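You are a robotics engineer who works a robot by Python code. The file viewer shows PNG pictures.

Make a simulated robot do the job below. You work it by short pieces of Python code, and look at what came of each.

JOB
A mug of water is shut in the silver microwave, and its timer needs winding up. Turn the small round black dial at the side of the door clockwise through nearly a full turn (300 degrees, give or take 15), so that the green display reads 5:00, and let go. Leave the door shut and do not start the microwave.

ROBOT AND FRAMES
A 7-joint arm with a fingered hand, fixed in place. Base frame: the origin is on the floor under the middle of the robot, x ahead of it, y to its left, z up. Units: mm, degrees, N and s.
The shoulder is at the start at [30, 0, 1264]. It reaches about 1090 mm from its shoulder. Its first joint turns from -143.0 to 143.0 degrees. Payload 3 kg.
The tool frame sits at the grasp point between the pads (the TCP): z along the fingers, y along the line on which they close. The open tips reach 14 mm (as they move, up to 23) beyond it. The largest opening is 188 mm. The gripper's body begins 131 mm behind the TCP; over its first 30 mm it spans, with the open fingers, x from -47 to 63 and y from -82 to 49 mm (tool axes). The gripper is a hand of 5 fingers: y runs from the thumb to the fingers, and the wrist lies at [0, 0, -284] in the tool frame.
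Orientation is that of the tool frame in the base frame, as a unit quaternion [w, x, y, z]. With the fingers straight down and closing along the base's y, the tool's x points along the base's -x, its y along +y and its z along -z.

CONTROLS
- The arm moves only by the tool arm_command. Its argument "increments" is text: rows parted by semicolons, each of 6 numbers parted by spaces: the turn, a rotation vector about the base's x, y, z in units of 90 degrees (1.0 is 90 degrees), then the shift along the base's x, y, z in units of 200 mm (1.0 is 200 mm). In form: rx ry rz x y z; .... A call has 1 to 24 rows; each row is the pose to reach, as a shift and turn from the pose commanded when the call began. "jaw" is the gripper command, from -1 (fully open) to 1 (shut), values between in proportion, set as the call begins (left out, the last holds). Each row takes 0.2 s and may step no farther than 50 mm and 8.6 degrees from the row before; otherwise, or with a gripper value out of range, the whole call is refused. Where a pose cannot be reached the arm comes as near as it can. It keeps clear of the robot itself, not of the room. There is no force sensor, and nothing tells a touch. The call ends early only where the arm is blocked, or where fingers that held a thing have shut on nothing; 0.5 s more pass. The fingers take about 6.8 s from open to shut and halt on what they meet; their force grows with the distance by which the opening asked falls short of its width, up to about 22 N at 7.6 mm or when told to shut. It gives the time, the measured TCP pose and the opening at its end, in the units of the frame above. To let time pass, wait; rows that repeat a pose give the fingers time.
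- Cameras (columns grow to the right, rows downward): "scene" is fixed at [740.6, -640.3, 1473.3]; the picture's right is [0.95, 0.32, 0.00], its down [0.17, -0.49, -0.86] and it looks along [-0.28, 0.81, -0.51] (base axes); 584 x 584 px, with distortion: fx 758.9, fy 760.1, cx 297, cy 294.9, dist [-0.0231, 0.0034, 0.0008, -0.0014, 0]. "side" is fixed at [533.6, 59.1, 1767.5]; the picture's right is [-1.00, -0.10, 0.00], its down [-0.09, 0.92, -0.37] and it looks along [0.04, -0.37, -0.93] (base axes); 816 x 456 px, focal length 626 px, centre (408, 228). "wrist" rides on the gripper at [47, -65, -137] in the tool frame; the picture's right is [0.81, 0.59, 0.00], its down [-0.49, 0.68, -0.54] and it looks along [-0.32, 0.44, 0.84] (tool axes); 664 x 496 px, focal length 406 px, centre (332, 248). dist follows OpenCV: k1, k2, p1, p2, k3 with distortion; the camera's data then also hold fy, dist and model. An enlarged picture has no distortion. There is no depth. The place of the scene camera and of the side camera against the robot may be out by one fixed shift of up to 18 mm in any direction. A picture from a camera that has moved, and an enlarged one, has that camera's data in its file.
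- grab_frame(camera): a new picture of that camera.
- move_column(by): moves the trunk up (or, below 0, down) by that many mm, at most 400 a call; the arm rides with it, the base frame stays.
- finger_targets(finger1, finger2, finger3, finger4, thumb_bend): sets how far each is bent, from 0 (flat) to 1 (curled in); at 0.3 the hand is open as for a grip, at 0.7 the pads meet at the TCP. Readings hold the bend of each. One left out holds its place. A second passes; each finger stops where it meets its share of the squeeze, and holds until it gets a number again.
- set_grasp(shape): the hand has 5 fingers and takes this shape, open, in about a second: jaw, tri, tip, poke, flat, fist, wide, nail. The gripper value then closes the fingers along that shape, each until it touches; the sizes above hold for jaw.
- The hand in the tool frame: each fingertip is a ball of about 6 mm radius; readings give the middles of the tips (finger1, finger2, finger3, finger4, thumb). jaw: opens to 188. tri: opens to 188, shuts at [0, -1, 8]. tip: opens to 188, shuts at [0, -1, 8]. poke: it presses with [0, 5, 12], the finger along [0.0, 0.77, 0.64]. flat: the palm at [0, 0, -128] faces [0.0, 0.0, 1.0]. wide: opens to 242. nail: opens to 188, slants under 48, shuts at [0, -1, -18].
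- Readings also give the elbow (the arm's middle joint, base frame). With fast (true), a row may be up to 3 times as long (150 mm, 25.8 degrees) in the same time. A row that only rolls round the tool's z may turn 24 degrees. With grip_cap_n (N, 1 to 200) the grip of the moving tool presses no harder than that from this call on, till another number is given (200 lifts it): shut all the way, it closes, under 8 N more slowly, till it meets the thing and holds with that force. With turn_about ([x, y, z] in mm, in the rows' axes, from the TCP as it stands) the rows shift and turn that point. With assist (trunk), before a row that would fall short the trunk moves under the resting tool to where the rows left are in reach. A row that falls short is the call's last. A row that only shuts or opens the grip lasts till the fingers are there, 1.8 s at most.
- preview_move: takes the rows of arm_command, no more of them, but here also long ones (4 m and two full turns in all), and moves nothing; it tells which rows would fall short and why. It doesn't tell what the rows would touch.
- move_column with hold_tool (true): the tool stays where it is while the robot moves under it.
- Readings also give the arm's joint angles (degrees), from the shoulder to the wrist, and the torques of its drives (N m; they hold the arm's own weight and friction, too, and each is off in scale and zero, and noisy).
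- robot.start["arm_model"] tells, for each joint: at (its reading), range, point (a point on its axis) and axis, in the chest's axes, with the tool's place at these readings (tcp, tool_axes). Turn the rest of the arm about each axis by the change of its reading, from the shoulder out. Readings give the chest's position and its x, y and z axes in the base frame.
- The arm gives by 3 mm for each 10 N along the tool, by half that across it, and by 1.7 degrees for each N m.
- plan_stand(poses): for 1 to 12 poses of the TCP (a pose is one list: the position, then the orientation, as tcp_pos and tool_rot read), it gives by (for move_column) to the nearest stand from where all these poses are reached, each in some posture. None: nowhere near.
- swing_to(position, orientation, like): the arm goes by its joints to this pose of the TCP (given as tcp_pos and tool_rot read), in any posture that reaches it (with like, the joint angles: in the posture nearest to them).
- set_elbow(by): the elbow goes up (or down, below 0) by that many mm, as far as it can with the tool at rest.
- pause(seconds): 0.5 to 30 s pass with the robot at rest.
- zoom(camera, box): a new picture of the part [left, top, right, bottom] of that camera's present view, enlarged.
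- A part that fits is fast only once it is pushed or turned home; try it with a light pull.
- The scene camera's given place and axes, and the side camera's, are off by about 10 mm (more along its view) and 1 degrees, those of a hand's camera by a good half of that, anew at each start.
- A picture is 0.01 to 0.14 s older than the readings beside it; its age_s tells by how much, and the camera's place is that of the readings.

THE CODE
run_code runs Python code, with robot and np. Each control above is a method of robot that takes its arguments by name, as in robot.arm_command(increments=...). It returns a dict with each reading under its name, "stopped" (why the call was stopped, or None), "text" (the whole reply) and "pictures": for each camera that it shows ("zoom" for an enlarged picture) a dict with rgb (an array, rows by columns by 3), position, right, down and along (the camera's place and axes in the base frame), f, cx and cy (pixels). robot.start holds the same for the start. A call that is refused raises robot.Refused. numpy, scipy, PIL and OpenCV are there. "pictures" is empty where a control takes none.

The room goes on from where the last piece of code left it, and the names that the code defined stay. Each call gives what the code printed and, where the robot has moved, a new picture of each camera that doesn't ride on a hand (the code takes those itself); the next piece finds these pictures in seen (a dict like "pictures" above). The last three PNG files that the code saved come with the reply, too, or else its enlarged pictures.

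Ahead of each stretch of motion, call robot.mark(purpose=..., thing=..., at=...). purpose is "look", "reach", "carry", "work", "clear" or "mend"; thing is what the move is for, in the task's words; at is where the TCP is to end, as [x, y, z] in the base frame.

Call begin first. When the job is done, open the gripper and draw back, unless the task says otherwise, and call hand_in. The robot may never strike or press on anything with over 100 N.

Request:
begin()

```text
The code runs in /workdir/runs/start0.
time: 0.0
tcp_pos: [514.0, -327.7, 1205.9]
tool_rot: [0.0, 0.0, 1.0, 0.001]
width: 188.1
shape: jaw
bend: [0.3, 0.3, 0.3, 0.3, 0.3]
fingertips: [[94.7, -30.9, 8.1], [59.8, 80.9, 7.3], [-59.7, 81.0, 8.2], [-94.8, -30.7, 8.1], [0.6, -100.1, 7.8]]
joint angles: [20.1, 19.8, 9.6, 8.3, -9.7, 28.7, -126.2]
joint torques: [0.68, -16.97, -3.44, -2.99, -0.12, 0.05, 0.23]
elbow: [354.9, -213.5, 1582.1]
trunk travel left (down, up): [-372.0, 118.0]
chest position: [0.6, -0.7, 1349.1]
chest axes: [[1.0, 0.0004, 0.0], [-0.0004, 1.0, 0.0], [0.0, 0.0, 1.0]]
at 0 s; pictures: scene, side
```

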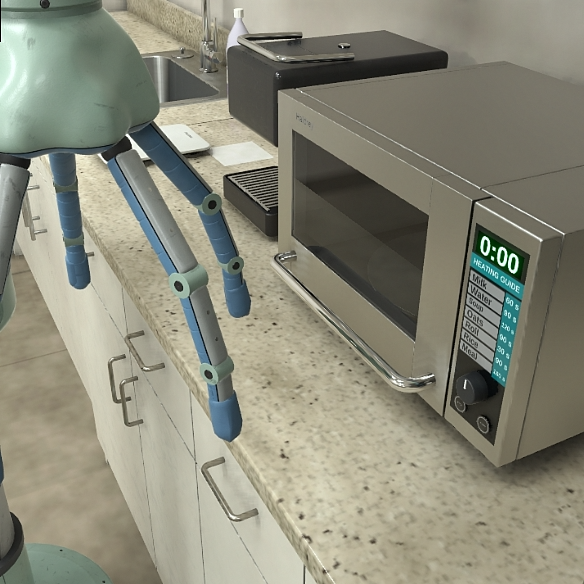

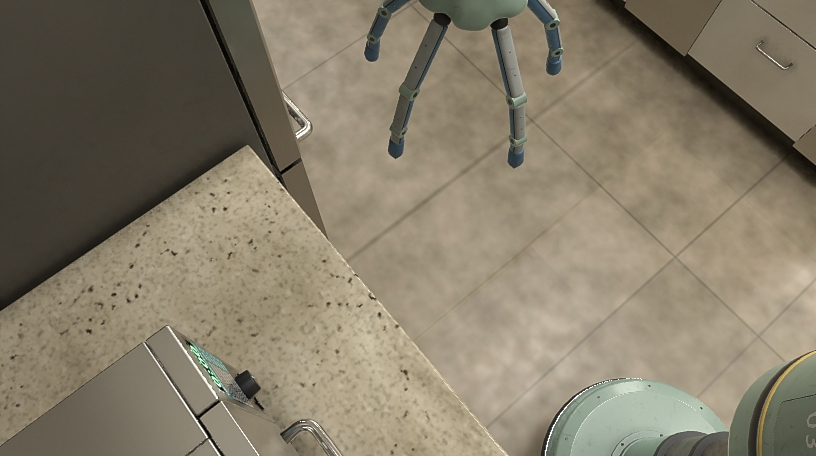

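```python
import json
from PIL import Image
print({k:(v if k not in ('pictures',) else None) for k,v in robot.start.items()})
def save(p,name):
    Image.fromarray(np.asarray(p['rgb']).astype(np.uint8)).save(name)
z1=robot.zoom(camera='scene',box=[420,340,520,440]); 
z2=robot.zoom(camera='side',box=[190,330,310,450]); 
w=robot.grab_frame(camera='wrist')
save(z1['pictures']['zoom'],'a.png');save(z2['pictures']['zoom'],'b.png');save(w['pictures']['wrist'],'c.png')
for z in (z1,z2):
    print({k:(v if k!='rgb' else v.shape) for k,v in z['pictures']['zoom'].items()})
print({k:(v if k!='rgb' else v.shape) for k,v in w['pictures']['wrist'].items()})
```

```text
{'stopped': None, 'text': 'time: 0.0\ntcp_pos: [514.0, -327.7, 1205.9]\ntool_rot: [0.0, 0.0, 1.0, 0.001]\nwidth: 188.1\nshape: jaw\nbend: [0.3, 0.3, 0.3, 0.3, 0.3]\nfingertips: [[94.7, -30.9, 8.1], [59.8, 80.9, 7.3], [-59.7, 81.0, 8.2], [-94.8, -30.7, 8.1], [0.6, -100.1, 7.8]]\njoint angles: [20.1, 19.8, 9.6, 8.3, -9.7, 28.7, -126.2]\njoint torques: [0.68, -16.97, -3.44, -2.99, -0.12, 0.05, 0.23]\nelbow: [354.9, -213.5, 1582.1]\ntrunk travel left (down, up): [-372.0, 118.0]\nchest position: [0.6, -0.7, 1349.1]\nchest axes: [[1.0, 0.0004, 0.0], [-0.0004, 1.0, 0.0], [0.0, 0.0, 1.0]]', 'time': 0.0, 'tcp_pos': [514.0, -327.7, 1205.9], 'tool_rot': [0.0, 0.0, 1.0, 0.001], 'width': 188.1, 'shape': 'jaw', 'bend': [0.3, 0.3, 0.3, 0.3, 0.3], 'fingertips': [[94.7, -30.9, 8.1], [59.8, 80.9, 7.3], [-59.7, 81.0, 8.2], [-94.8, -30.7, 8.1], [0.6, -100.1, 7.8]], 'joint angles': [20.1, 19.8, 9.6, 8.3, -9.7, 28.7, -126.2], 'joint torques': [0.68, -16.97, -3.44, -2.99, -0.12, 0.05, 0.23], 'elbow': [354.9, -213.5, 1582.1], 'trunk travel left (down, up)': [-372.0, 118.0], 'chest position': [0.6, -0.7, 1349.1], 'chest axes': [[1.0, 0.0004, 0.0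], [-0.0004, 1.0, 0.0], [0.0, 0.0, 1.0]], 'pictures': None, 'arm_model': {'at': [20.14, 19.78, 9.61, 8.29, -9.71, 28.73, -126.19], 'range': [[-141.0, 141.0], [-24.0, 37.0], [-36.0, 36.0], [-17.0, 37.0], [-164.0, 164.0], [-39.0, 39.0], [-172.0, 172.0]], 'point': [[30.0, 0.0, -85.0], [85.5, -20.4, 103.8], [179.2, -65.5, 165.2], [355.6, -212.1, 233.4], [404.4, -247.8, 229.3], [514.5, -328.4, 139.7], [514.4, -328.4, 79.7]], 'axis': [[0.0, 0.0, -1.0], [1.0332, 2.8165, 0.0], [0.9577, -0.3513, -1.7203], [2.3641, 3.156, 0.6716], [0.8054, -0.5889, -0.0674], [1.7708, 2.4216, -0.0014], [-0.0009, 0.0001, -1.0]], 'slides': [False, False, False, False, False, False, False], 'tcp': [514.2, -328.3, -144.2], 'tool_axes': [[-1.0, -0.0002, 0.0009], [-0.0002, 1.0, 0.0001], [-0.0009, 0.0001, -1.0]]}}
{'position': array([ 740.6, -640.3, 1473.3]), 'right': array([0.9466, 0.3223, 0.    ]), 'down': array([ 0.1659, -0.4871, -0.8575]), 'along': array([-0.2764,  0.8117, -0.5145]), 'f': 4400.2, 'cx': -714.3, 'cy': -260.0, 'age_s': 0.065, 'rgb': (584, 584, 3)}
{'position': array([ 533.6,   59.1, 1767.5]), 'right': array([-0.9951, -0.0985,  0.    ]), 'down': array([-0.0915,  0.9247, -0.3696]), 'along': array([ 0.0364, -0.3678, -0.9292]), 'f': 2380.4, 'cx': 1008.4, 'cy': -387.6, 'age_s': 0.126, 'rgb': (456, 816, 3)}
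{'position': array([ 466.6, -393.4, 1341.4]), 'right': array([-0.8086,  0.5884, -0.0009]), 'down': array([0.493 , 0.6782, 0.5449]), 'along': array([ 0.3212,  0.4402, -0.8385]), 'f': 405.7, 'cx': 332.0, 'cy': 248.0, 'age_s': 0.031, 'rgb': (496, 664, 3)}
at 0 s; pictures: a.png, b.png, c.png
```

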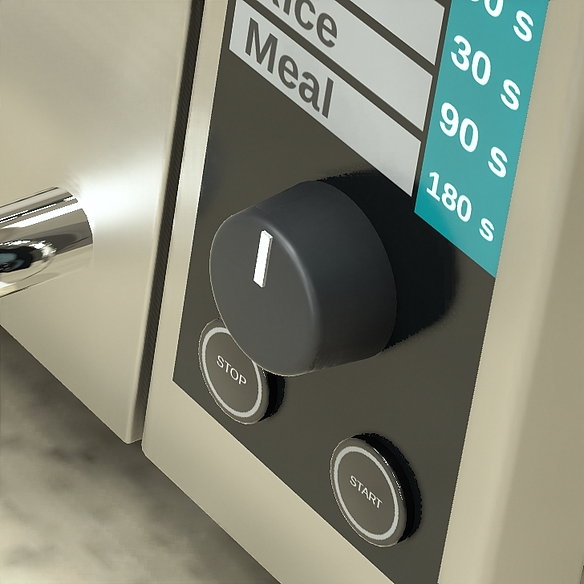

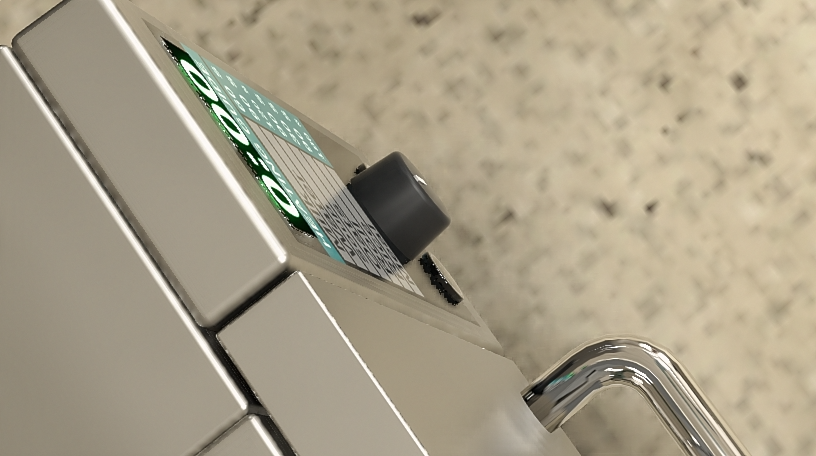

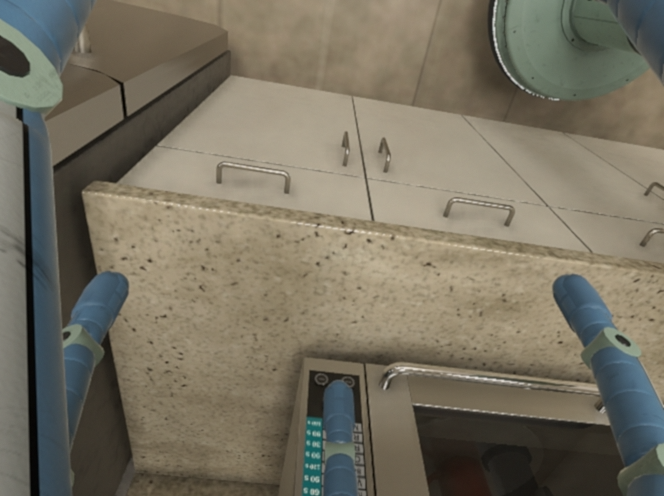

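```python
import cv2
from scipy.spatial.transform import Rotation as Rot
def ray(p,u,v):
    if 'dist' in p and p.get('dist') is not None:
        K=np.array([[p['f'],0,p['cx']],[0,p.get('fy',p['f']),p['cy']],[0,0,1]])
        x,y=cv2.undistortPoints(np.array([[[u,v]]],float),K,np.array(p['dist'])).ravel()
    else:
        x,y=(u-p['cx'])/p['f'],(v-p['cy'])/p['f']
    d=x*np.array(p['right'])+y*np.array(p['down'])+np.array(p['along'])
    return np.array(p['position'],float),d/np.linalg.norm(d)
def tri(*rays):
    A=np.zeros((3,3));b=np.zeros(3)
    for o,d in rays:
        M=np.eye(3)-np.outer(d,d);A+=M;b+=M@o
    X=np.linalg.solve(A,b)
    return X.round(1),[round(float(np.linalg.norm(np.cross(X-o,d))),1) for o,d in rays]
def proj(p,X):
    d=np.array(X,float)-np.array(p['position'])
    z=d@np.array(p['along'])
    return np.array([p['cx']+p['f']*(d@np.array(p['right']))/z,p['cy']+p['f']*(d@np.array(p['down']))/z])
Z1=z1['pictures']['zoom'];Z2=z2['pictures']['zoom'];W0=w['pictures']['wrist']
S0=robot.start['pictures']['scene'];D0=robot.start['pictures']['side']
print('dial',tri(ray(Z1,263,293),ray(Z2,425,187)))
print('mark',tri(ray(Z1,265,235),ray(Z2,418,178)))
print('top right corner',tri(ray(S0,541,240),ray(D0,168,326)))
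print('top door edge',tri(ray(S0,474,200),ray(Z2,296,268)))
print('handle root',tri(ray(Z1,80,215),ray(Z2,535,412),ray(W0,383,387)))
z3=robot.zoom(camera='wrist',box=[280,340,420,450]);Z3=z3['pictures']['zoom'];save(Z3,'a.png')
z4=robot.zoom(camera='scene',box=[270,60,584,480]);Z4=z4['pictures']['zoom'];save(Z4,'b.png')
z5=robot.zoom(camera='side',box=[340,0,600,180]);Z5=z5['pictures']['zoom'];save(Z5,'c.png')
```

```text
dial (array([ 715.4,  -31.5, 1015.7]), [8.7, 8.7])
mark (array([ 714.6,  -32.4, 1028.5]), [8.9, 8.9])
top right corner (array([ 758.7,  -49. , 1195.5]), [8.1, 8.1])
top door edge (array([ 696.4,   11.4, 1196.3]), [8.2, 8.2])
handle root (array([679.6,  26.8, 978.4]), [10.4, 7.7, 5.3])
at 0 s; pictures: a.png, b.png, c.png
```

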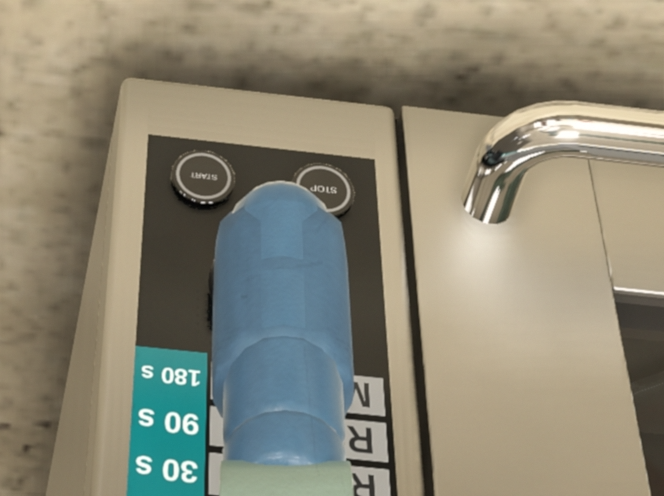

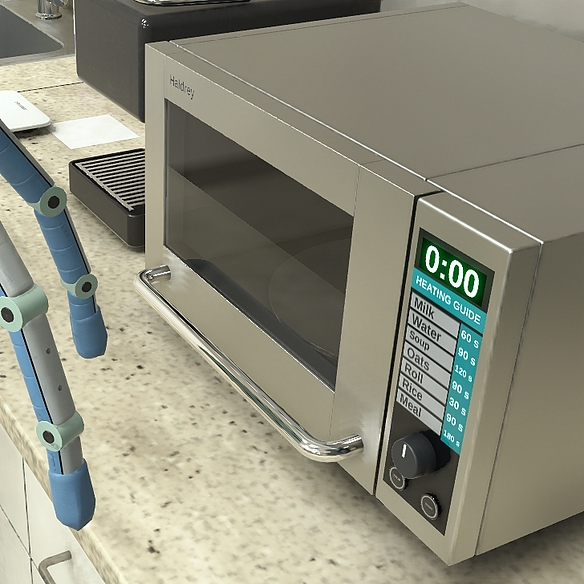

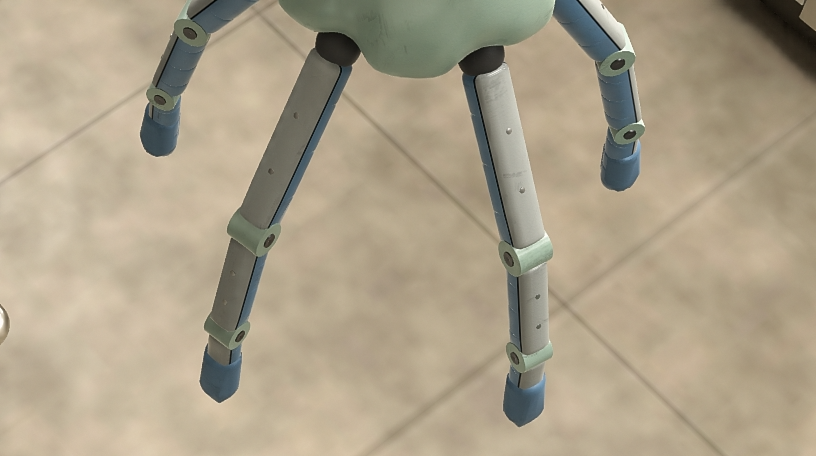

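```python
def Rq(q): return Rot.from_quat([q[1],q[2],q[3],q[0]])
def qR(R):
    q=R.as_quat(); return [float(q[3]),float(q[0]),float(q[1]),float(q[2])]
st=robot.start
def tips(r): return np.array(r['tcp_pos'])+Rq(r['tool_rot']).apply(np.array(r['fingertips']))
T0=tips(st);print(T0)
def overlay(p,pts,name,rad=6):
    im=np.ascontiguousarray(np.asarray(p['rgb']).astype(np.uint8)).copy()
    for X in pts:
        u=proj(p,X);z=(np.array(X)-p['position'])@p['along']
        if z>0 and abs(u).max()<5000:
            cv2.circle(im,(int(round(u[0])),int(round(u[1]))),max(1,int(rad*p['f']/z)),(255,0,0),1)
    Image.fromarray(im).save(name)
overlay(Z5,T0,'a.png')
z6=robot.zoom(camera='scene',box=[40,220,280,460]);Z6=z6['pictures']['zoom'];overlay(Z6,T0,'b.png')
overlay(W0,T0,'c.png')
for p in (Z5,Z6,W0): print([proj(p,X).round(1) for X in T0])
```

```text
[[ 419.3        -358.58373822 1197.73821626]
 [ 454.2        -246.78556181 1198.76181444]
 [ 573.7        -246.68376202 1197.86201624]
 [ 608.8        -358.38373862 1197.73861626]
 [ 513.4        -427.78419982 1197.8998158 ]]
[array([612.9, 191.5]), array([522.3, 415. ]), array([226.8, 390.4]), array([172.9, 155.6]), array([403.5,  44.2])]
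[array([-231.1,  366.1]), array([132.5, 169.5]), array([512. , 243.3]), array([471.6, 531.5]), array([-91.5, 646.6])]
[array([530. , -14.4]), array([549.1, 283.1]), array([331.7, 385. ]), array([121.4, 282.8]), array([136.5, -16.7])]
at 0 s; pictures: a.png, b.png, c.png
```

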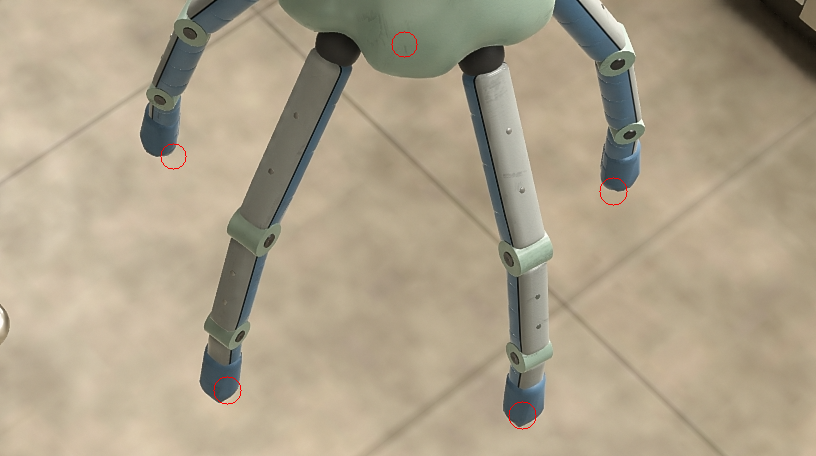

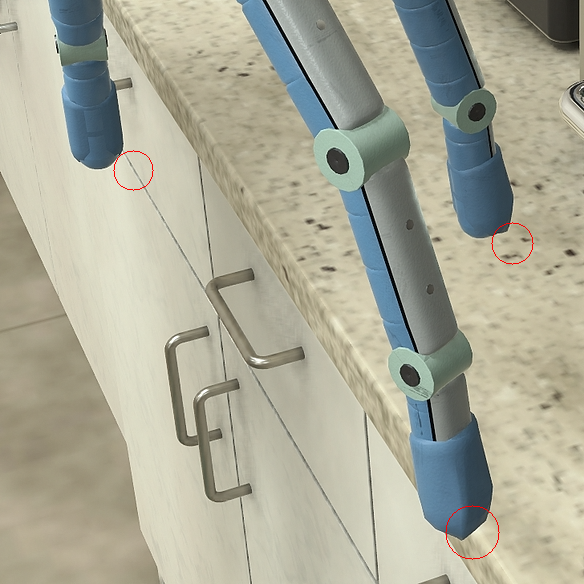

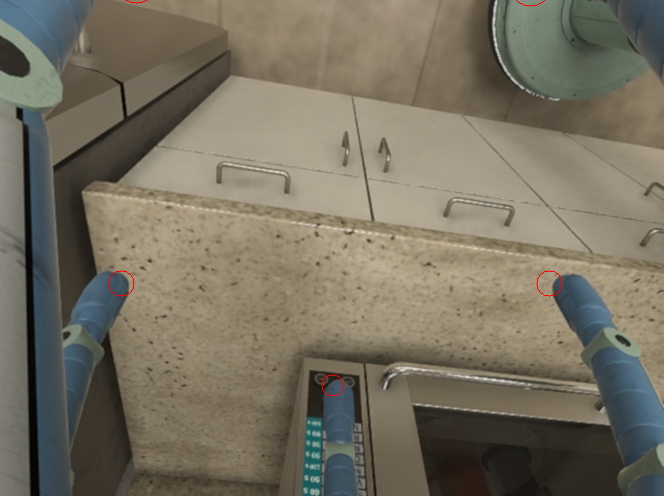

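```python
from scipy.optimize import least_squares
# observations: (camera name, picture, u, v, tool rotation if wrist)
R0=Rq(st['tool_rot'])
obs={
 'start':[('scene',Z1,366,492,None),('wrist',Z3,203,176,R0)],
 'stop':[('scene',Z1,231,372,None),('wrist',Z3,323,189,R0)],
 'panLL':[('scene',Z1,173,380,None),('wrist',Z3,375,160,R0),('side',Z2,478,325,None)],
 'tealR':[('scene',Z1,495,277,None),('wrist',Z3,137,346,R0)],
 'tealL':[('scene',Z1,415,211,None),('wrist',Z3,207,352,R0),('side',Z2,332,168,None)],
 'doorLR':[('scene',Z1,128,443,None),('wrist',Z3,402,106,R0)],
 'ccorner':[('side',D0,247,146,None),('wrist',W0,83,190,R0)],
 'dial':[('scene',Z1,263,293,None),('side',Z2,425,187,None)],
 'mark':[('scene',Z1,265,232,None),('side',Z2,417,177,None)],
 'dispTL':[('scene',Z4,422,236,None),('side',Z2,296,233,None)],
 'dispTR':[('scene',Z4,488,275,None),('side',Z2,161,36,None)],
 'doorTR':[('scene',Z4,415,196,None),('side',Z2,299,272,None)],
 'hroot':[('scene',Z1,80,215,None),('side',Z2,535,414,None),('wrist',Z3,484,213,R0)],
}
def tipobs(cam,p,r,i,u,v):
    return (cam,p,u,v,Rq(r['tool_rot']),np.array(r['tcp_pos']),np.array(r['fingertips'][i]))
tobs=[tipobs('side',Z5,st,0,620,178),tipobs('side',Z5,st,1,523,412),tipobs('side',Z5,st,2,220,388),tipobs('side',Z5,st,3,159,143),
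 tipobs('scene',Z6,st,1,95,150),tipobs('scene',Z6,st,2,485,218),tipobs('scene',Z6,st,3,459,513),
 tipobs('wrist',W0,st,1,567,285),tipobs('wrist',W0,st,2,339,390),tipobs('wrist',W0,st,3,116,285)]
ci={'scene':0,'side':1,'wrist':2}
def cray(c,cam,p,u,v,Rt=None):
    o,d=ray(p,u,v);k=ci[cam]*6;t=c[k:k+3];rv=np.radians(c[k+3:k+6])
    if cam=='wrist': t=Rt.apply(t);rv=Rt.apply(rv)
    else: t=t+c[18:21]
    return o+t,Rot.from_rotvec(rv).apply(d)
def BA():
    names=list(obs)
    X0=[tri(*[ray(o[1],o[2],o[3]) for o in obs[n]])[0] for n in names]
    def res(x):
        c=x[:23];r=[]
        for j,n in enumerate(names):
            X=x[23+3*j:26+3*j]
            for o in obs[n]:
                oo,d=cray(c,*o);r+=list(np.cross(X-oo,d)/(1.5 if n in('ccorner','hroot') else 0.5))
        for cam,p,u,v,Rt,P,ft in tobs:
            rad=np.array([ft[0],ft[1],0]);rad/=np.linalg.norm(rad)
            X=P+Rt.apply(ft+c[21]*rad+[0,0,c[22]])
            oo,d=cray(c,cam,p,u,v,Rt);r+=list(np.cross(X-oo,d)/1.0)
        sig=np.array([8,8,8,.7,.7,.7]*2+[4,4,4,.4,.4,.4]+[7,7,7]+[3,3])
        return np.r_[r,c/sig]
    s=least_squares(res,np.r_[np.zeros(23),np.ravel(X0)])
    cov=np.linalg.inv(s.jac.T@s.jac);sd=np.sqrt(np.diag(cov))
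    print('cost',s.cost,s.x[:23].round(2))
    P={n:s.x[23+3*j:26+3*j] for j,n in enumerate(names)}
    for j,n in enumerate(names):print(n,P[n].round(1),sd[23+3*j:26+3*j].round(1))
    return s.x[:23],P
C,P=BA()
def onz(r,z): o,d=r; return o+d*(z-o[2])/d[2]
zt=P['doorTR'][2]
a=onz(cray(C,'scene',Z4,145,44),zt);print('door top left',a,np.degrees(np.arctan2(*(a-P['doorTR'])[1::-1])))
zc=P['ccorner'][2]
b=onz(cray(C,'side',D0,506,455),zc);print('counter',b,np.degrees(np.arctan2(*(b-P['ccorner'])[1::-1])))
b=onz(cray(C,'wrist',W0,660,268,R0),zc);print('counter',b,np.degrees(np.arctan2(*(b-P['ccorner'])[1::-1])))
a=onz(cray(C,'side',Z2,428,455),zt);print('door edge side',a,np.degrees(np.arctan2(*(a-P['doorTR'])[1::-1])))
a=onz(cray(C,'side',D0,0,444),zt);b=onz(cray(C,'side',D0,167,325),zt);print('right side',a,b,np.degrees(np.arctan2(*(a-b)[1::-1])))
```

```text
cost 12.597493140861797 [-3.2  -3.64  0.19  0.16 -0.52 -1.59  2.14  1.72 -3.89 -0.1   0.11 -0.32
 -4.53 -0.16  2.15 -0.21  0.09 -0.13 -0.81 -1.48 -2.83  2.91 -1.73]
start [746.2 -36.7 975.1] [3.1 3.9 5.2]
stop [720.4 -10.7 974.9] [2.9 4.2 5.3]
panLL [710.3   3.8 959.3] [2.8 4.2 5.4]
tealR [ 760.   -46.7 1032.1] [3.1 3.7 4.5]
tealL [ 746.5  -32.2 1031.6] [3.  3.6 4.4]
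doorLR [703.2  11.9 936. ] [2.8 4.7 5.8]
ccorner [ 829.7 -399.3  897. ] [5.  2.5 7.7]
dial [ 723.8  -31.9 1009. ] [2.8 3.7 4.7]
mark [ 723.   -33.  1022.6] [2.7 3.6 4.5]
dispTL [7.1270e+02 1.0000e+00 1.1673e+03] [2.5 3.7 3.4]
dispTR [ 756.5  -43.1 1167.8] [2.9 3.3 3.3]
doorTR [ 703.8   12.  1190. ] [2.4 3.8 3.3]
hroot [687.   29.5 973. ] [2.7 4.6 5.5]
door top left [ 424.279388    288.67717503 1190.04498893] 135.28841070914928
counter [409.08430898  19.45433705 897.01799097] 135.1303517957162
counter [300.69141769 126.98137154 897.01799097] 135.15069205406263
door edge side [ 666.47581009   48.75644927 1190.04498893] 135.40527623877364
right side [ 886.10215761   64.59308867 1190.04498893] [ 767.44200676  -50.92923137 1190.04498893] 44.23233492467946
at 0 s; pictures: none, as the robot has not moved
```

```python
am=st['arm_model']
def FK(q,chest=np.array(st['chest position'])):
    R=Rot.identity();t=np.zeros(3);pts=[]
    for i in range(7):
        p=np.array(am['point'][i]);pts.append(R.apply(p)+t+chest)
        Ri=Rot.from_rotvec(np.array(am['axis'][i])*np.radians(q[i]-am['at'][i]))
        t=t+R.apply(p-Ri.apply(p));R=R*Ri
    return R.apply(am['tcp'])+t+chest,R*Rot.from_matrix(np.array(am['tool_axes']).T),np.array(pts)
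yaw=np.radians(45.2);n=np.array([np.cos(yaw),np.sin(yaw),0]);up=np.array([0,0,1.]);lf=np.cross(up,n)
def Rtool(roll): # roll 0: tool y up, x to the left
    return Rot.from_rotvec(n*np.radians(roll))*Rot.from_matrix(np.c_[lf,up,n])
rng=np.array(am['range'])
dial=P['dial']
for back in (80,10):
  for j3 in (-10,0,10,20):
    def f(q):
        p,R,_=FK(np.r_[q,-152]);return np.r_[p-(dial-back*n),200*(R.apply([0,0,1])-n),0.5*(q[2]-j3)]
    s=least_squares(f,np.array(am['at'][:6]),bounds=(rng[:6,0],rng[:6,1]))
    p,R,pts=FK(np.r_[s.x,-152])
    roll=np.degrees((R*Rtool(0).inv()).as_rotvec()@n)
    print(back,s.x.round(1),round(s.cost,2),'roll',roll.round(1),'turn',np.degrees((R*R0.inv()).magnitude()).round(),'cam',R.apply([47,-65,0]).round(),'elbow',pts[3].round())
```

```text
80 [30.3 37.   6.  10.6 95.3 26.3] 1751.25 roll 0.7 turn 91.0 cam [-40.  28. -64.] elbow [ 317. -236. 1280.]
80 [29.7 37.   6.4 10.6 95.3 26.4] 1723.26 roll 0.6 turn 91.0 cam [-40.  28. -64.] elbow [ 318. -236. 1280.]
80 [29.  37.   6.8 10.6 95.4 26.5] 1719.29 roll 0.6 turn 91.0 cam [-40.  28. -64.] elbow [ 318. -235. 1280.]
80 [28.4 37.   7.2 10.6 95.4 26.6] 1739.34 roll 0.6 turn 91.0 cam [-40.  28. -64.] elbow [ 319. -234. 1281.]
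10 [ 22.   37.    5.9  10.5 103.6  24.6] 2129.57 roll 0.6 turn 91.0 cam [-39.  29. -64.] elbow [ 349. -192. 1280.]
10 [ 21.5  37.    6.3  10.5 103.6  24.6] 2101.84 roll 0.6 turn 91.0 cam [-39.  29. -64.] elbow [ 349. -191. 1280.]
10 [ 20.9  37.    6.6  10.5 103.6  24.7] 2098.24 roll 0.5 turn 91.0 cam [-39.  29. -64.] elbow [ 349. -190. 1280.]
10 [ 20.3  37.    7.   10.5 103.7  24.8] 2118.78 roll 0.4 turn 91.0 cam [-39.  29. -64.] elbow [ 350. -190. 1280.]
at 0 s; pictures: none, as the robot has not moved
```

```python
poses=[list(dial-b*n)+qR(Rtool(r)) for b,r in ((90,-6),(0,-6),(0,145),(0,294),(120,294))]
print(robot.plan_stand(poses=[[float(x) for x in p] for p in poses])['text'])
for dz in (-100,-150,-200,-250):
  for back in (90,0):
    ch=np.array(st['chest position'])+[0,0,dz]
    def f(q):
        p,R,_=FK(np.r_[q,-158],ch);return np.r_[p-(dial-back*n),200*(R.apply([0,0,1])-n),0.2*(q[2]-9.6)]
    s=least_squares(f,np.array(am['at'][:6]),bounds=(rng[:6,0],rng[:6,1]))
    p,R,pts=FK(np.r_[s.x,-158],ch)
    print(dz,back,s.x.round(1),round(s.cost,2),'roll',np.degrees((R*Rtool(0).inv()).as_rotvec()@n).round(1),pts[3:].round().tolist())
print('counter edge n',P['ccorner']@n,'dial n',dial@n,'tips n',T0@n, 'lat corner',(P['ccorner']-dial)@lf)
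for k in P: print(k,((P[k]-dial)@np.c_[n,lf,up]).round(1))
```

```text
by: -100.0
-100 90 [31.3 37.   6.7  7.4 93.8 30.3] 47.56 roll -17.9 [[309.0, -245.0, 1180.0], [335.0, -275.0, 1134.0], [452.0, -290.0, 1022.0], [496.0, -248.0, 1020.0]]
-100 0 [ 21.3  37.    6.6   7.1 101.7  27.3] 183.68 roll -19.3 [[348.0, -193.0, 1180.0], [379.0, -218.0, 1135.0], [506.0, -218.0, 1032.0], [550.0, -178.0, 1029.0]]
-150 90 [27.7 34.4  9.6 10.1 91.2 31.5] 0.0 roll -15.1 [[326.0, -254.0, 1175.0], [349.0, -283.0, 1127.0], [460.0, -297.0, 1009.0], [503.0, -255.0, 1009.0]]
-150 0 [ 19.3  37.    8.2   4.6 100.8  28.5] 0.11 roll -29.5 [[347.0, -192.0, 1131.0], [384.0, -222.0, 1094.0], [523.0, -233.0, 1009.0], [566.0, -190.0, 1009.0]]
-200 90 [29.4 30.9  9.6 13.9 87.3 30.9] 0.0 roll -9.5 [[334.0, -271.0, 1185.0], [355.0, -296.0, 1133.0], [460.0, -297.0, 1009.0], [503.0, -255.0, 1009.0]]
-200 0 [18.9 32.   9.6 11.6 96.6 29.1] 0.0 roll -16.0 [[374.0, -210.0, 1166.0], [402.0, -235.0, 1118.0], [524.0, -233.0, 1009.0], [566.0, -191.0, 1009.0]]
-250 90 [30.6 28.1  9.6 16.4 84.8 30.3] 0.0 roll -7.8 [[334.0, -281.0, 1186.0], [355.0, -303.0, 1133.0], [460.0, -297.0, 1009.0], [503.0, -255.0, 1009.0]]
-250 0 [20.2 28.9  9.6 14.6 93.8 28.7] 0.0 roll -12.6 [[378.0, -221.0, 1171.0], [406.0, -243.0, 1121.0], [524.0, -233.0, 1009.0], [566.0, -191.0, 1009.0]]
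counter edge n 301.33757083299423 dial n 487.40673317190493 tips n [ 41.012597   144.9330453  229.20906755 174.68269365  58.21605365] lat corner -334.04115631914505
start [ 12.3 -19.3 -33.9]
stop [ 12.6  17.4 -34.1]
panLL [ 15.8  34.7 -49.7]
tealR [ 15.  -36.2  23.1]
tealL [ 15.7 -16.4  22.6]
doorLR [ 16.5  45.5 -73. ]
ccorner [-186.1 -334.  -112. ]
dial [0. 0. 0.]
mark [-1.4 -0.2 13.6]
dispTL [ 15.5  31.  158.3]
dispTR [ 15.1 -31.1 158.8]
doorTR [ 17.   45.1 181. ]
hroot [ 17.6  69.4 -36. ]
at 0 s; pictures: scene, side
```

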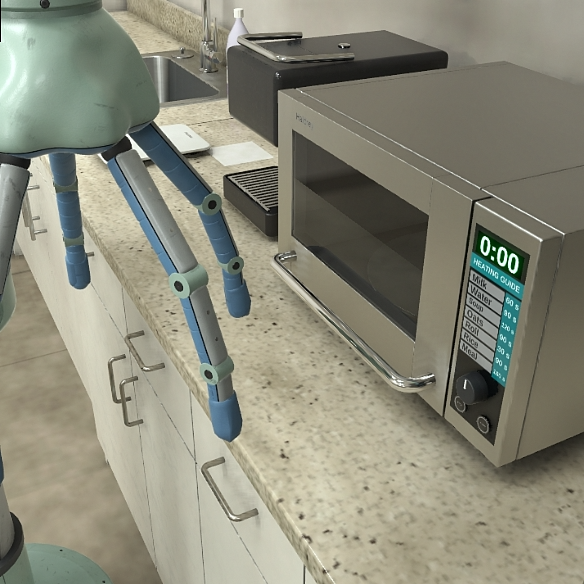

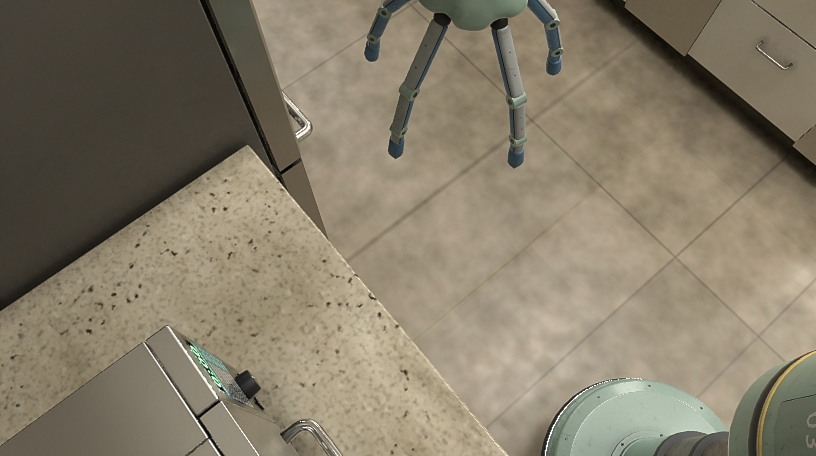

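```python
def cpic(c,cam,p,Rt=None):
    k=ci[cam]*6;t=c[k:k+3];rv=np.radians(c[k+3:k+6])
    if cam=='wrist': t=Rt.apply(t);rv=Rt.apply(rv)
    else: t=t+c[18:21]
    R=Rot.from_rotvec(rv);q=dict(p);q['position']=np.array(p['position'])+t
    for a in('right','down','along'):q[a]=R.apply(np.array(p[a]))
    return q
def warp(p,G):
    d=G-p['position'];z=d@p['along']
    u=p['cx']+p['f']*(d@p['right'])/z;v=p['cy']+p['f']*(d@p['down'])/z
    g=cv2.cvtColor(np.asarray(p['rgb']).astype(np.uint8),cv2.COLOR_RGB2GRAY).astype(np.float32)
    g=cv2.remap(g,u.astype(np.float32),v.astype(np.float32),cv2.INTER_LINEAR,borderMode=cv2.BORDER_REPLICATE)
    return cv2.GaussianBlur(g,(0,0),1.2)-cv2.GaussianBlur(g,(0,0),8)
Z7=robot.zoom(camera='scene',box=[284,284,584,584])['pictures']['zoom']
ps=[cpic(C,'scene',Z7),cpic(C,'side',D0),cpic(C,'wrist',W0,R0)]
aa,bb=np.meshgrid(np.arange(-150,-70.),np.arange(-70,30.))
for z in range(885,930,3):
    G=dial+aa[...,None]*n+bb[...,None]*lf;G[...,2]=z
    I=[warp(p,G) for p in ps];out=[]
    for i,j in((0,1),(1,2),(0,2)):
        m=cv2.matchTemplate(I[i],I[j][12:-12,12:-12],cv2.TM_CCOEFF_NORMED);_,mx,_,l=cv2.minMaxLoc(m);out.append((round(mx,2),l[0]-12,l[1]-12))
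    print(z,out)
```

```text
885 [(0.3, 7, -12), (0.18, 5, 12), (0.4, -3, 12)]
888 [(0.28, -9, -3), (0.6, -12, -8), (0.76, -2, 12)]
891 [(0.28, -11, -6), (0.94, -12, -7), (0.96, -2, 12)]
894 [(0.34, 8, 12), (0.96, -10, -6), (0.97, -1, 10)]
897 [(0.92, 7, 12), (0.97, -8, -5), (0.97, -1, 8)]
900 [(0.98, 5, 10), (0.96, -6, -4), (0.97, 0, 7)]
903 [(0.99, 4, 7), (0.97, -3, -2), (0.97, 0, 5)]
906 [(0.99, 2, 4), (0.98, -1, -1), (0.98, 1, 3)]
909 [(0.99, 0, 1), (0.97, 2, 0), (0.97, 1, 1)]
912 [(0.99, -2, -2), (0.98, 4, 1), (0.98, 2, -1)]
915 [(0.99, -4, -5), (0.98, 6, 2), (0.97, 3, -3)]
918 [(0.98, -5, -8), (0.96, 9, 3), (0.98, 3, -5)]
921 [(0.98, -7, -11), (0.97, 11, 5), (0.97, 4, -6)]
924 [(0.76, -9, -12), (0.84, 12, 6), (0.97, 4, -8)]
927 [(0.25, 11, 7), (0.35, 12, 6), (0.98, 5, -10)]
at 0 s; pictures: 011_zoom.png
```

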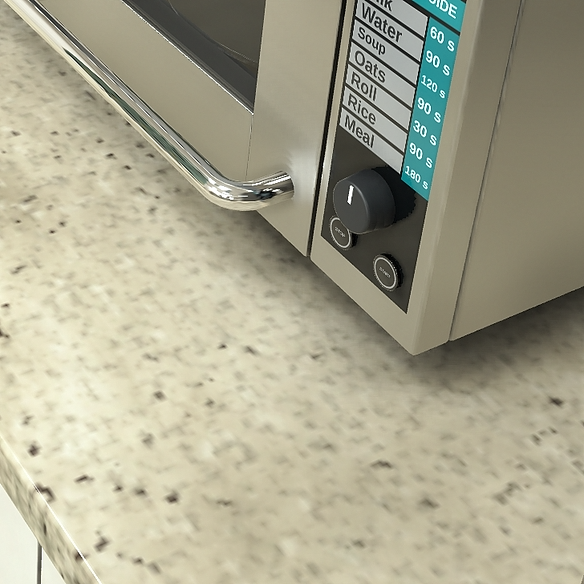

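```python
raw=[('scene',Z7,None),('side',D0,None),('wrist',W0,R0)]
g1,g2=np.meshgrid(np.arange(-36,37.),np.arange(-36,37.))
def subpk(m):
    _,mx,_,l=cv2.minMaxLoc(m);x,y=l
    if x in(0,m.shape[1]-1) or y in(0,m.shape[0]-1):return 0,0,0
    dx=(m[y,x-1]-m[y,x+1])/(2*(m[y,x-1]-2*m[y,x]+m[y,x+1]));dy=(m[y-1,x]-m[y+1,x])/(2*(m[y-1,x]-2*m[y,x]+m[y+1,x]))
    return mx,x+dx,y+dy
for a_,b_ in [(-140,-60),(-140,30),(-70,-60),(-70,20),(-40,-120),(-130,-280),(-20,-280),(-130,-170),(-130,100),(20,-130)]:
    c0=dial+a_*n+b_*lf;c0[2]=909
    G=c0+g1[...,None]*n+g2[...,None]*lf
    ref=warp(ps[1],G)[12:-12,12:-12];o=[('side',D0,*proj(ps[1],c0),None)]
    for i in(0,2):
        mx,x,y=subpk(cv2.matchTemplate(warp(ps[i],G),ref,cv2.TM_CCOEFF_NORMED))
        if mx>0.88:o.append((raw[i][0],raw[i][1],*proj(ps[i],c0+(x-12)*n+(y-12)*lf),raw[i][2]))
    if len(o)>1:obs['sp%d_%d'%(a_,b_)]=o
    print(a_,b_,len(o))
obs.pop('ccorner')
C,P=BA();dial=P['dial']
for k in P: print(k,((P[k]-dial)@np.c_[n,lf,up]).round(1))
zc=P['sp-140_30'][2]
a=onz(cray(C,'side',D0,247,146),zc);b=onz(cray(C,'side',D0,506,455),zc);print('edge',(a-dial)@n,(b-dial)@n,np.degrees(np.arctan2(*(b-a)[1::-1])))
a=onz(cray(C,'scene',Z4,145,44),P['doorTR'][2]);print('door top left',a,np.degrees(np.arctan2(*(a-P['doorTR'])[1::-1])))
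```

```text
-140 -60 3
-140 30 3
-70 -60 3
-70 20 3
-40 -120 3
-130 -280 2
-20 -280 1
-130 -170 2
-130 100 3
20 -130 3
cost 19.319699947700627 [-3.94 -5.14  0.11  0.34 -0.45 -1.61  3.71  3.66 -4.23 -0.36  0.26 -0.45
 -5.61  0.79  3.71 -0.34 -0.08 -0.26 -0.18 -1.13 -3.16  2.56 -2.67]
start [745.7 -36.8 977.4] [3.  3.8 4.8]
stop [719.8 -11.1 977.4] [2.8 4.  4.9]
panLL [709.5   2.5 962.6] [2.7 4.  4.9]
tealR [ 759.6  -46.5 1033.9] [3.  3.6 4.3]
tealL [ 745.7  -33.1 1034.2] [2.9 3.5 4.1]
doorLR [702.7  11.1 939.1] [2.7 4.4 5.4]
dial [ 723.2  -32.9 1011.6] [2.7 3.5 4.3]
mark [ 722.4  -34.  1025.1] [2.6 3.5 4.2]
dispTL [7.1240e+02 5.0000e-01 1.1692e+03] [2.5 3.7 3.2]
dispTR [ 756.1  -43.6 1169.5] [2.8 3.2 3.2]
doorTR [ 703.6   11.5 1191.9] [2.4 3.8 3.1]
hroot [686.4  28.2 976.2] [2.6 4.4 5. ]
sp-140_-60 [ 666.6 -174.3  912.7] [2.2 2.3 5.2]
sp-140_30 [ 603.  -110.9  912.9] [1.7 2.9 5.2]
sp-70_-60 [ 715.8 -125.   912.6] [2.7 2.8 5.3]
sp-70_20 [659.3 -68.7 912.7] [2.2 3.3 5.3]
sp-40_-120 [ 779.2 -146.1  912.4] [3.3 2.7 5.3]
sp-130_-280 [ 829.3 -322.7  911.7] [4.  1.7 5.6]
sp-130_-170 [ 751.4 -244.9  912. ] [3.1 1.9 5.4]
sp-130_100 [560.7 -54.7 913. ] [1.5 3.4 5.3]
sp20_-130 [ 828.5 -110.8  912.3] [3.9 3.1 5.4]
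start [ 13.1 -18.7 -34.2]
stop [ 13.2  17.8 -34.2]
panLL [ 15.6  34.6 -49. ]
tealR [ 16.  -35.4  22.3]
tealL [ 15.8 -16.1  22.5]
doorLR [ 16.8  45.6 -72.5]
dial [0. 0. 0.]
mark [-1.3 -0.2 13.5]
dispTL [ 16.2  31.2 157.6]
dispTR [ 15.7 -30.8 157.9]
doorTR [ 17.7  45.2 180.3]
hroot [ 17.5  69.2 -35.4]
sp-140_-60 [-140.2  -59.4  -98.9]
sp-140_30 [-140.    30.3  -98.7]
sp-70_-60 [-70.5 -59.6 -99. ]
sp-70_20 [-70.4  20.2 -98.9]
sp-40_-120 [ -40.8 -119.5  -99.2]
sp-130_-280 [-130.8 -279.5  -99.9]
sp-130_-170 [-130.5 -169.4  -99.6]
sp-130_100 [-130.   100.   -98.6]
sp20_-130 [  18.9 -129.6  -99.3]
edge -185.0060754081069 -182.87190140586316 134.9898620768673
door top left [ 422.77355157  292.29362131 1191.89135626] 135.0017859724499
at 0 s; pictures: none, as the robot has not moved
```

```python
yaw=np.radians(45.0);n=np.array([np.cos(yaw),np.sin(yaw),0]);lf=np.cross(up,n)
pre=dial-60*n+[0,0,2]
robot.mark(purpose='reach',thing='small round black dial',at=[float(x) for x in pre])
r=robot.move_column(by=-200);print(r['text'])
def rows(lst): return '; '.join(' '.join('%.5f'%v for v in np.r_[np.degrees(rv)/90,np.array(d)/200]) for rv,d in lst)
def ease(N,a=0.2):
    t=(np.arange(N)+.5)/N;v=np.minimum(1,np.minimum(t,1-t)/a);return np.cumsum(v)/v.sum()
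p0=np.array(r['tcp_pos']);Rc=Rq(r['tool_rot']);rv=(Rtool(-6)*Rc.inv()).as_rotvec()
L=[(rv*s,(pre-p0)*s+up*10*np.sin(np.pi*s)) for s in ease(24)]
print(robot.preview_move(increments=rows(L))['text'])
for a,d in L[::3]:
    R=Rot.from_rotvec(a)*Rc
    print([((p0+d+R.apply(v)-dial)@np.c_[n,lf,up]).round().tolist() for v in([0,0,0],[63,-82,-150],[0,0,-284])])
```

```text
time: 2.9
tcp_pos: [513.8, -326.7, 1005.8]
tool_rot: [0.0, 0.0, 1.0, 0.001]
width: 188.1
shape: jaw
bend: [0.3, 0.3, 0.3, 0.3, 0.3]
fingertips: [[94.7, -30.9, 8.1], [59.8, 80.9, 7.3], [-59.7, 81.0, 8.2], [-94.8, -30.7, 8.1], [0.6, -100.1, 7.8]]
joint angles: [19.6, 19.8, 9.9, 8.3, -10.0, 28.7, -126.3]
joint torques: [0.74, -16.63, -3.76, -2.98, -0.05, 0.17, 0.26]
elbow: [357.2, -213.0, 1382.3]
trunk travel left (down, up): [-172.0, 318.0]
chest position: [-1.0, 0.9, 1148.4]
chest axes: [[1.0, 0.0, 0.0], [0.0, 1.0, 0.0], [0.0, 0.0, 1.0]]
every row is in reach
fingertips at the last pose, as now bent (base frame): [[622.0, -7.0, 972.0], [639.0, -24.0, 1087.0], [722.0, -107.0, 1099.0], [756.0, -140.0, 992.0], [694.0, -79.0, 913.0]]
[[-354.0, -59.0, -6.0], [-458.0, -73.0, 143.0], [-357.0, -61.0, 278.0]]
[[-330.0, -54.0, -2.0], [-452.0, -70.0, 132.0], [-368.0, -67.0, 279.0]]
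[[-285.0, -45.0, 3.0], [-435.0, -59.0, 105.0], [-387.0, -74.0, 266.0]]
[[-239.0, -36.0, 7.0], [-409.0, -43.0, 70.0], [-402.0, -75.0, 236.0]]
[[-192.0, -27.0, 8.0], [-373.0, -22.0, 30.0], [-407.0, -67.0, 190.0]]
[[-146.0, -17.0, 8.0], [-326.0, 2.0, -12.0], [-400.0, -50.0, 131.0]]
[[-100.0, -8.0, 5.0], [-268.0, 29.0, -54.0], [-377.0, -26.0, 63.0]]
[[-66.0, -1.0, 3.0], [-220.0, 50.0, -81.0], [-350.0, -5.0, 12.0]]
at 3 s; pictures: scene, side
```

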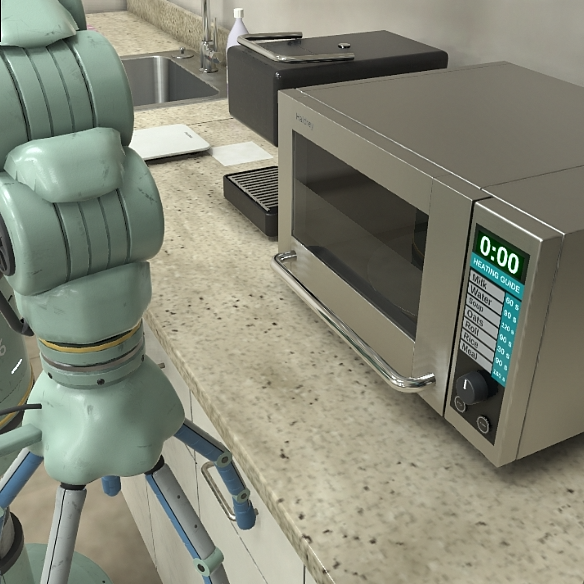

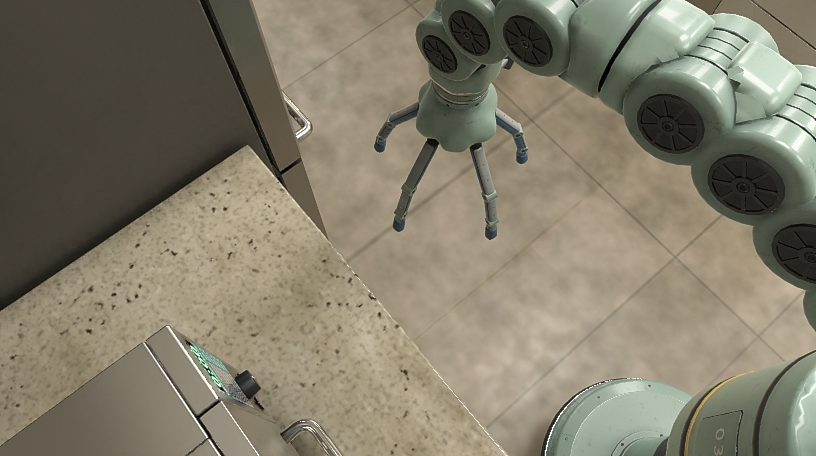

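```python
r1=r
Z8=robot.zoom(camera='side',box=[350,120,560,250])['pictures']['zoom']
r=robot.arm_command(increments=rows(L),jaw=0.45);print(r['text'])
r2=r
W2=robot.grab_frame(camera='wrist')['pictures']['wrist'];R2=Rq(r['tool_rot'])
overlay(cpic(C,'wrist',W2,R2),list(tips(r))+[dial],'a.png')
Z9=robot.zoom(camera='side',box=[200,280,380,420])['pictures']['zoom'];overlay(cpic(C,'side',Z9),list(tips(r))+[dial],'b.png')
Z10=robot.zoom(camera='scene',box=[340,310,520,490])['pictures']['zoom'];overlay(cpic(C,'scene',Z10),list(tips(r))+[dial],'c.png')
```

```text
time: 8.2
tcp_pos: [682.2, -77.5, 1011.2]
tool_rot: [0.303, 0.234, 0.669, 0.637]
width: 52.7
shape: jaw
bend: [0.59, 0.59, 0.59, 0.59, 0.59]
fingertips: [[29.5, -9.8, 7.1], [19.5, 25.5, 6.7], [-18.3, 24.6, 7.1], [-29.7, -10.8, 7.3], [-0.4, -32.7, 6.6]]
joint angles: [5.2, 29.0, 26.3, 12.9, 78.4, 32.1, -146.3]
joint torques: [0.96, -14.48, -1.99, -1.25, 1.41, 0.99, 0.3]
elbow: [343.1, -230.3, 1171.0]
joints allow a turn about the tool's z of: [320.0, -30.0]
trunk travel left (down, up): [-172.0, 318.0]
chest position: [-0.8, 0.9, 1148.3]
chest axes: [[1.0, 0.0, -0.0002], [0.0, 1.0, 0.0], [0.0002, 0.0, 1.0]]
at 8 s; pictures: scene, side, a.png, b.png, c.png
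```

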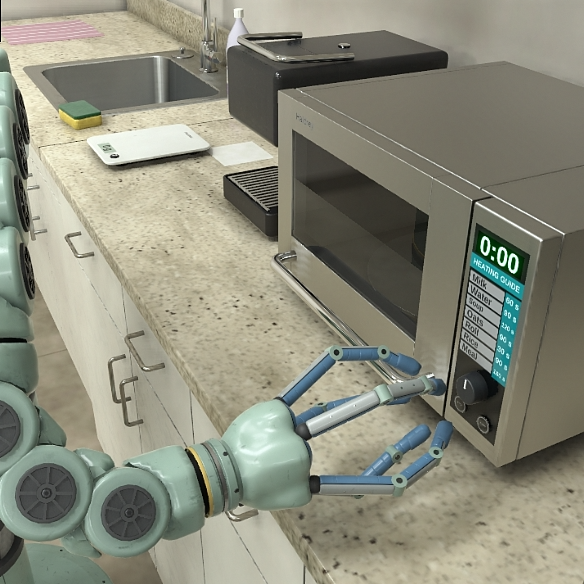

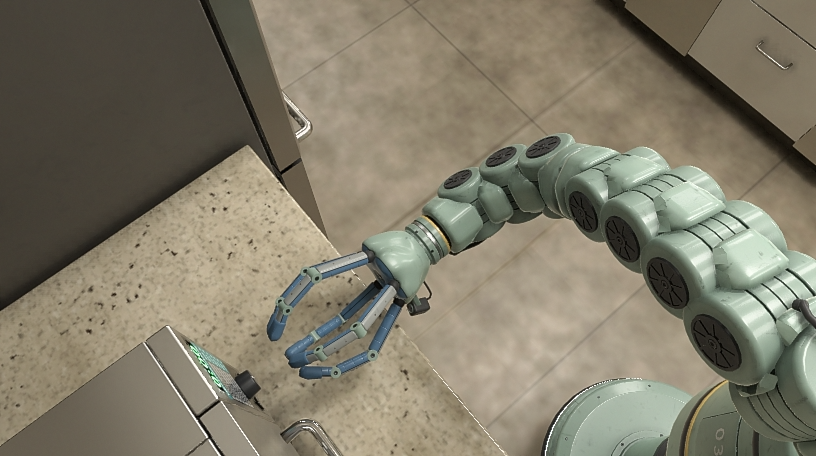

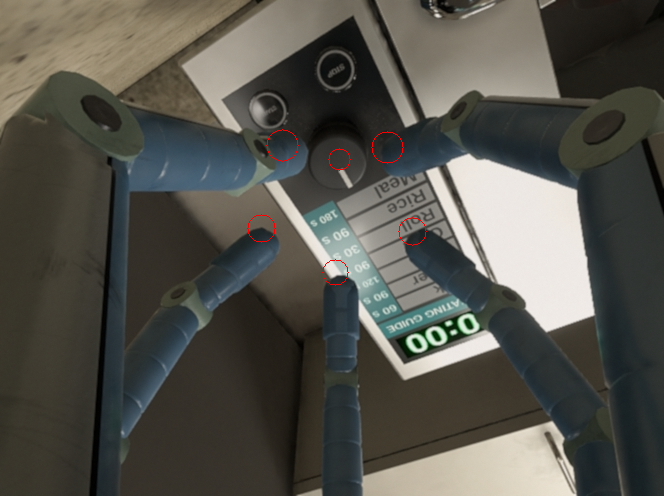

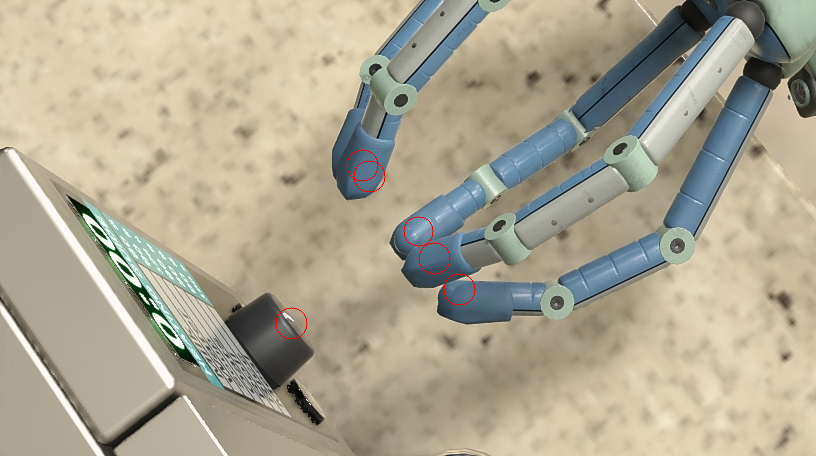

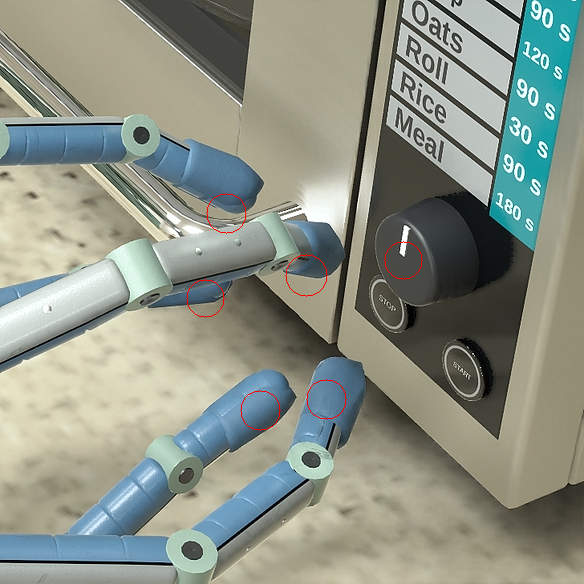

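```python
Z11=robot.zoom(camera='wrist',box=[215,20,455,320])['pictures']['zoom'];save(Z11,'a.png')
Z12=robot.zoom(camera='side',box=[215,305,365,405])['pictures']['zoom'];save(Z12,'b.png')
Z13=robot.zoom(camera='scene',box=[375,335,500,460])['pictures']['zoom'];save(Z13,'c.png')
def big(p,name,k=2):
    Image.fromarray(cv2.resize(np.asarray(p['rgb']).astype(np.uint8),None,fx=k,fy=k,interpolation=cv2.INTER_CUBIC)).save(name)
big(Z11,'a.png');big(Z12,'b.png');big(Z13,'c.png')
print(R2.as_matrix().round(4), np.degrees((R2*Rtool(-6).inv()).as_rotvec()), np.array(r['tcp_pos'])-pre)
```

```text
[[-0.7068 -0.0729  0.7036]
 [ 0.6992  0.0789  0.7106]
 [-0.1073  0.9942 -0.0047]] [-0.30555946  0.07791631  0.28287838] [ 1.45915143 -2.12489494 -2.40807327]
at 8 s; pictures: a.png, b.png, c.png
```

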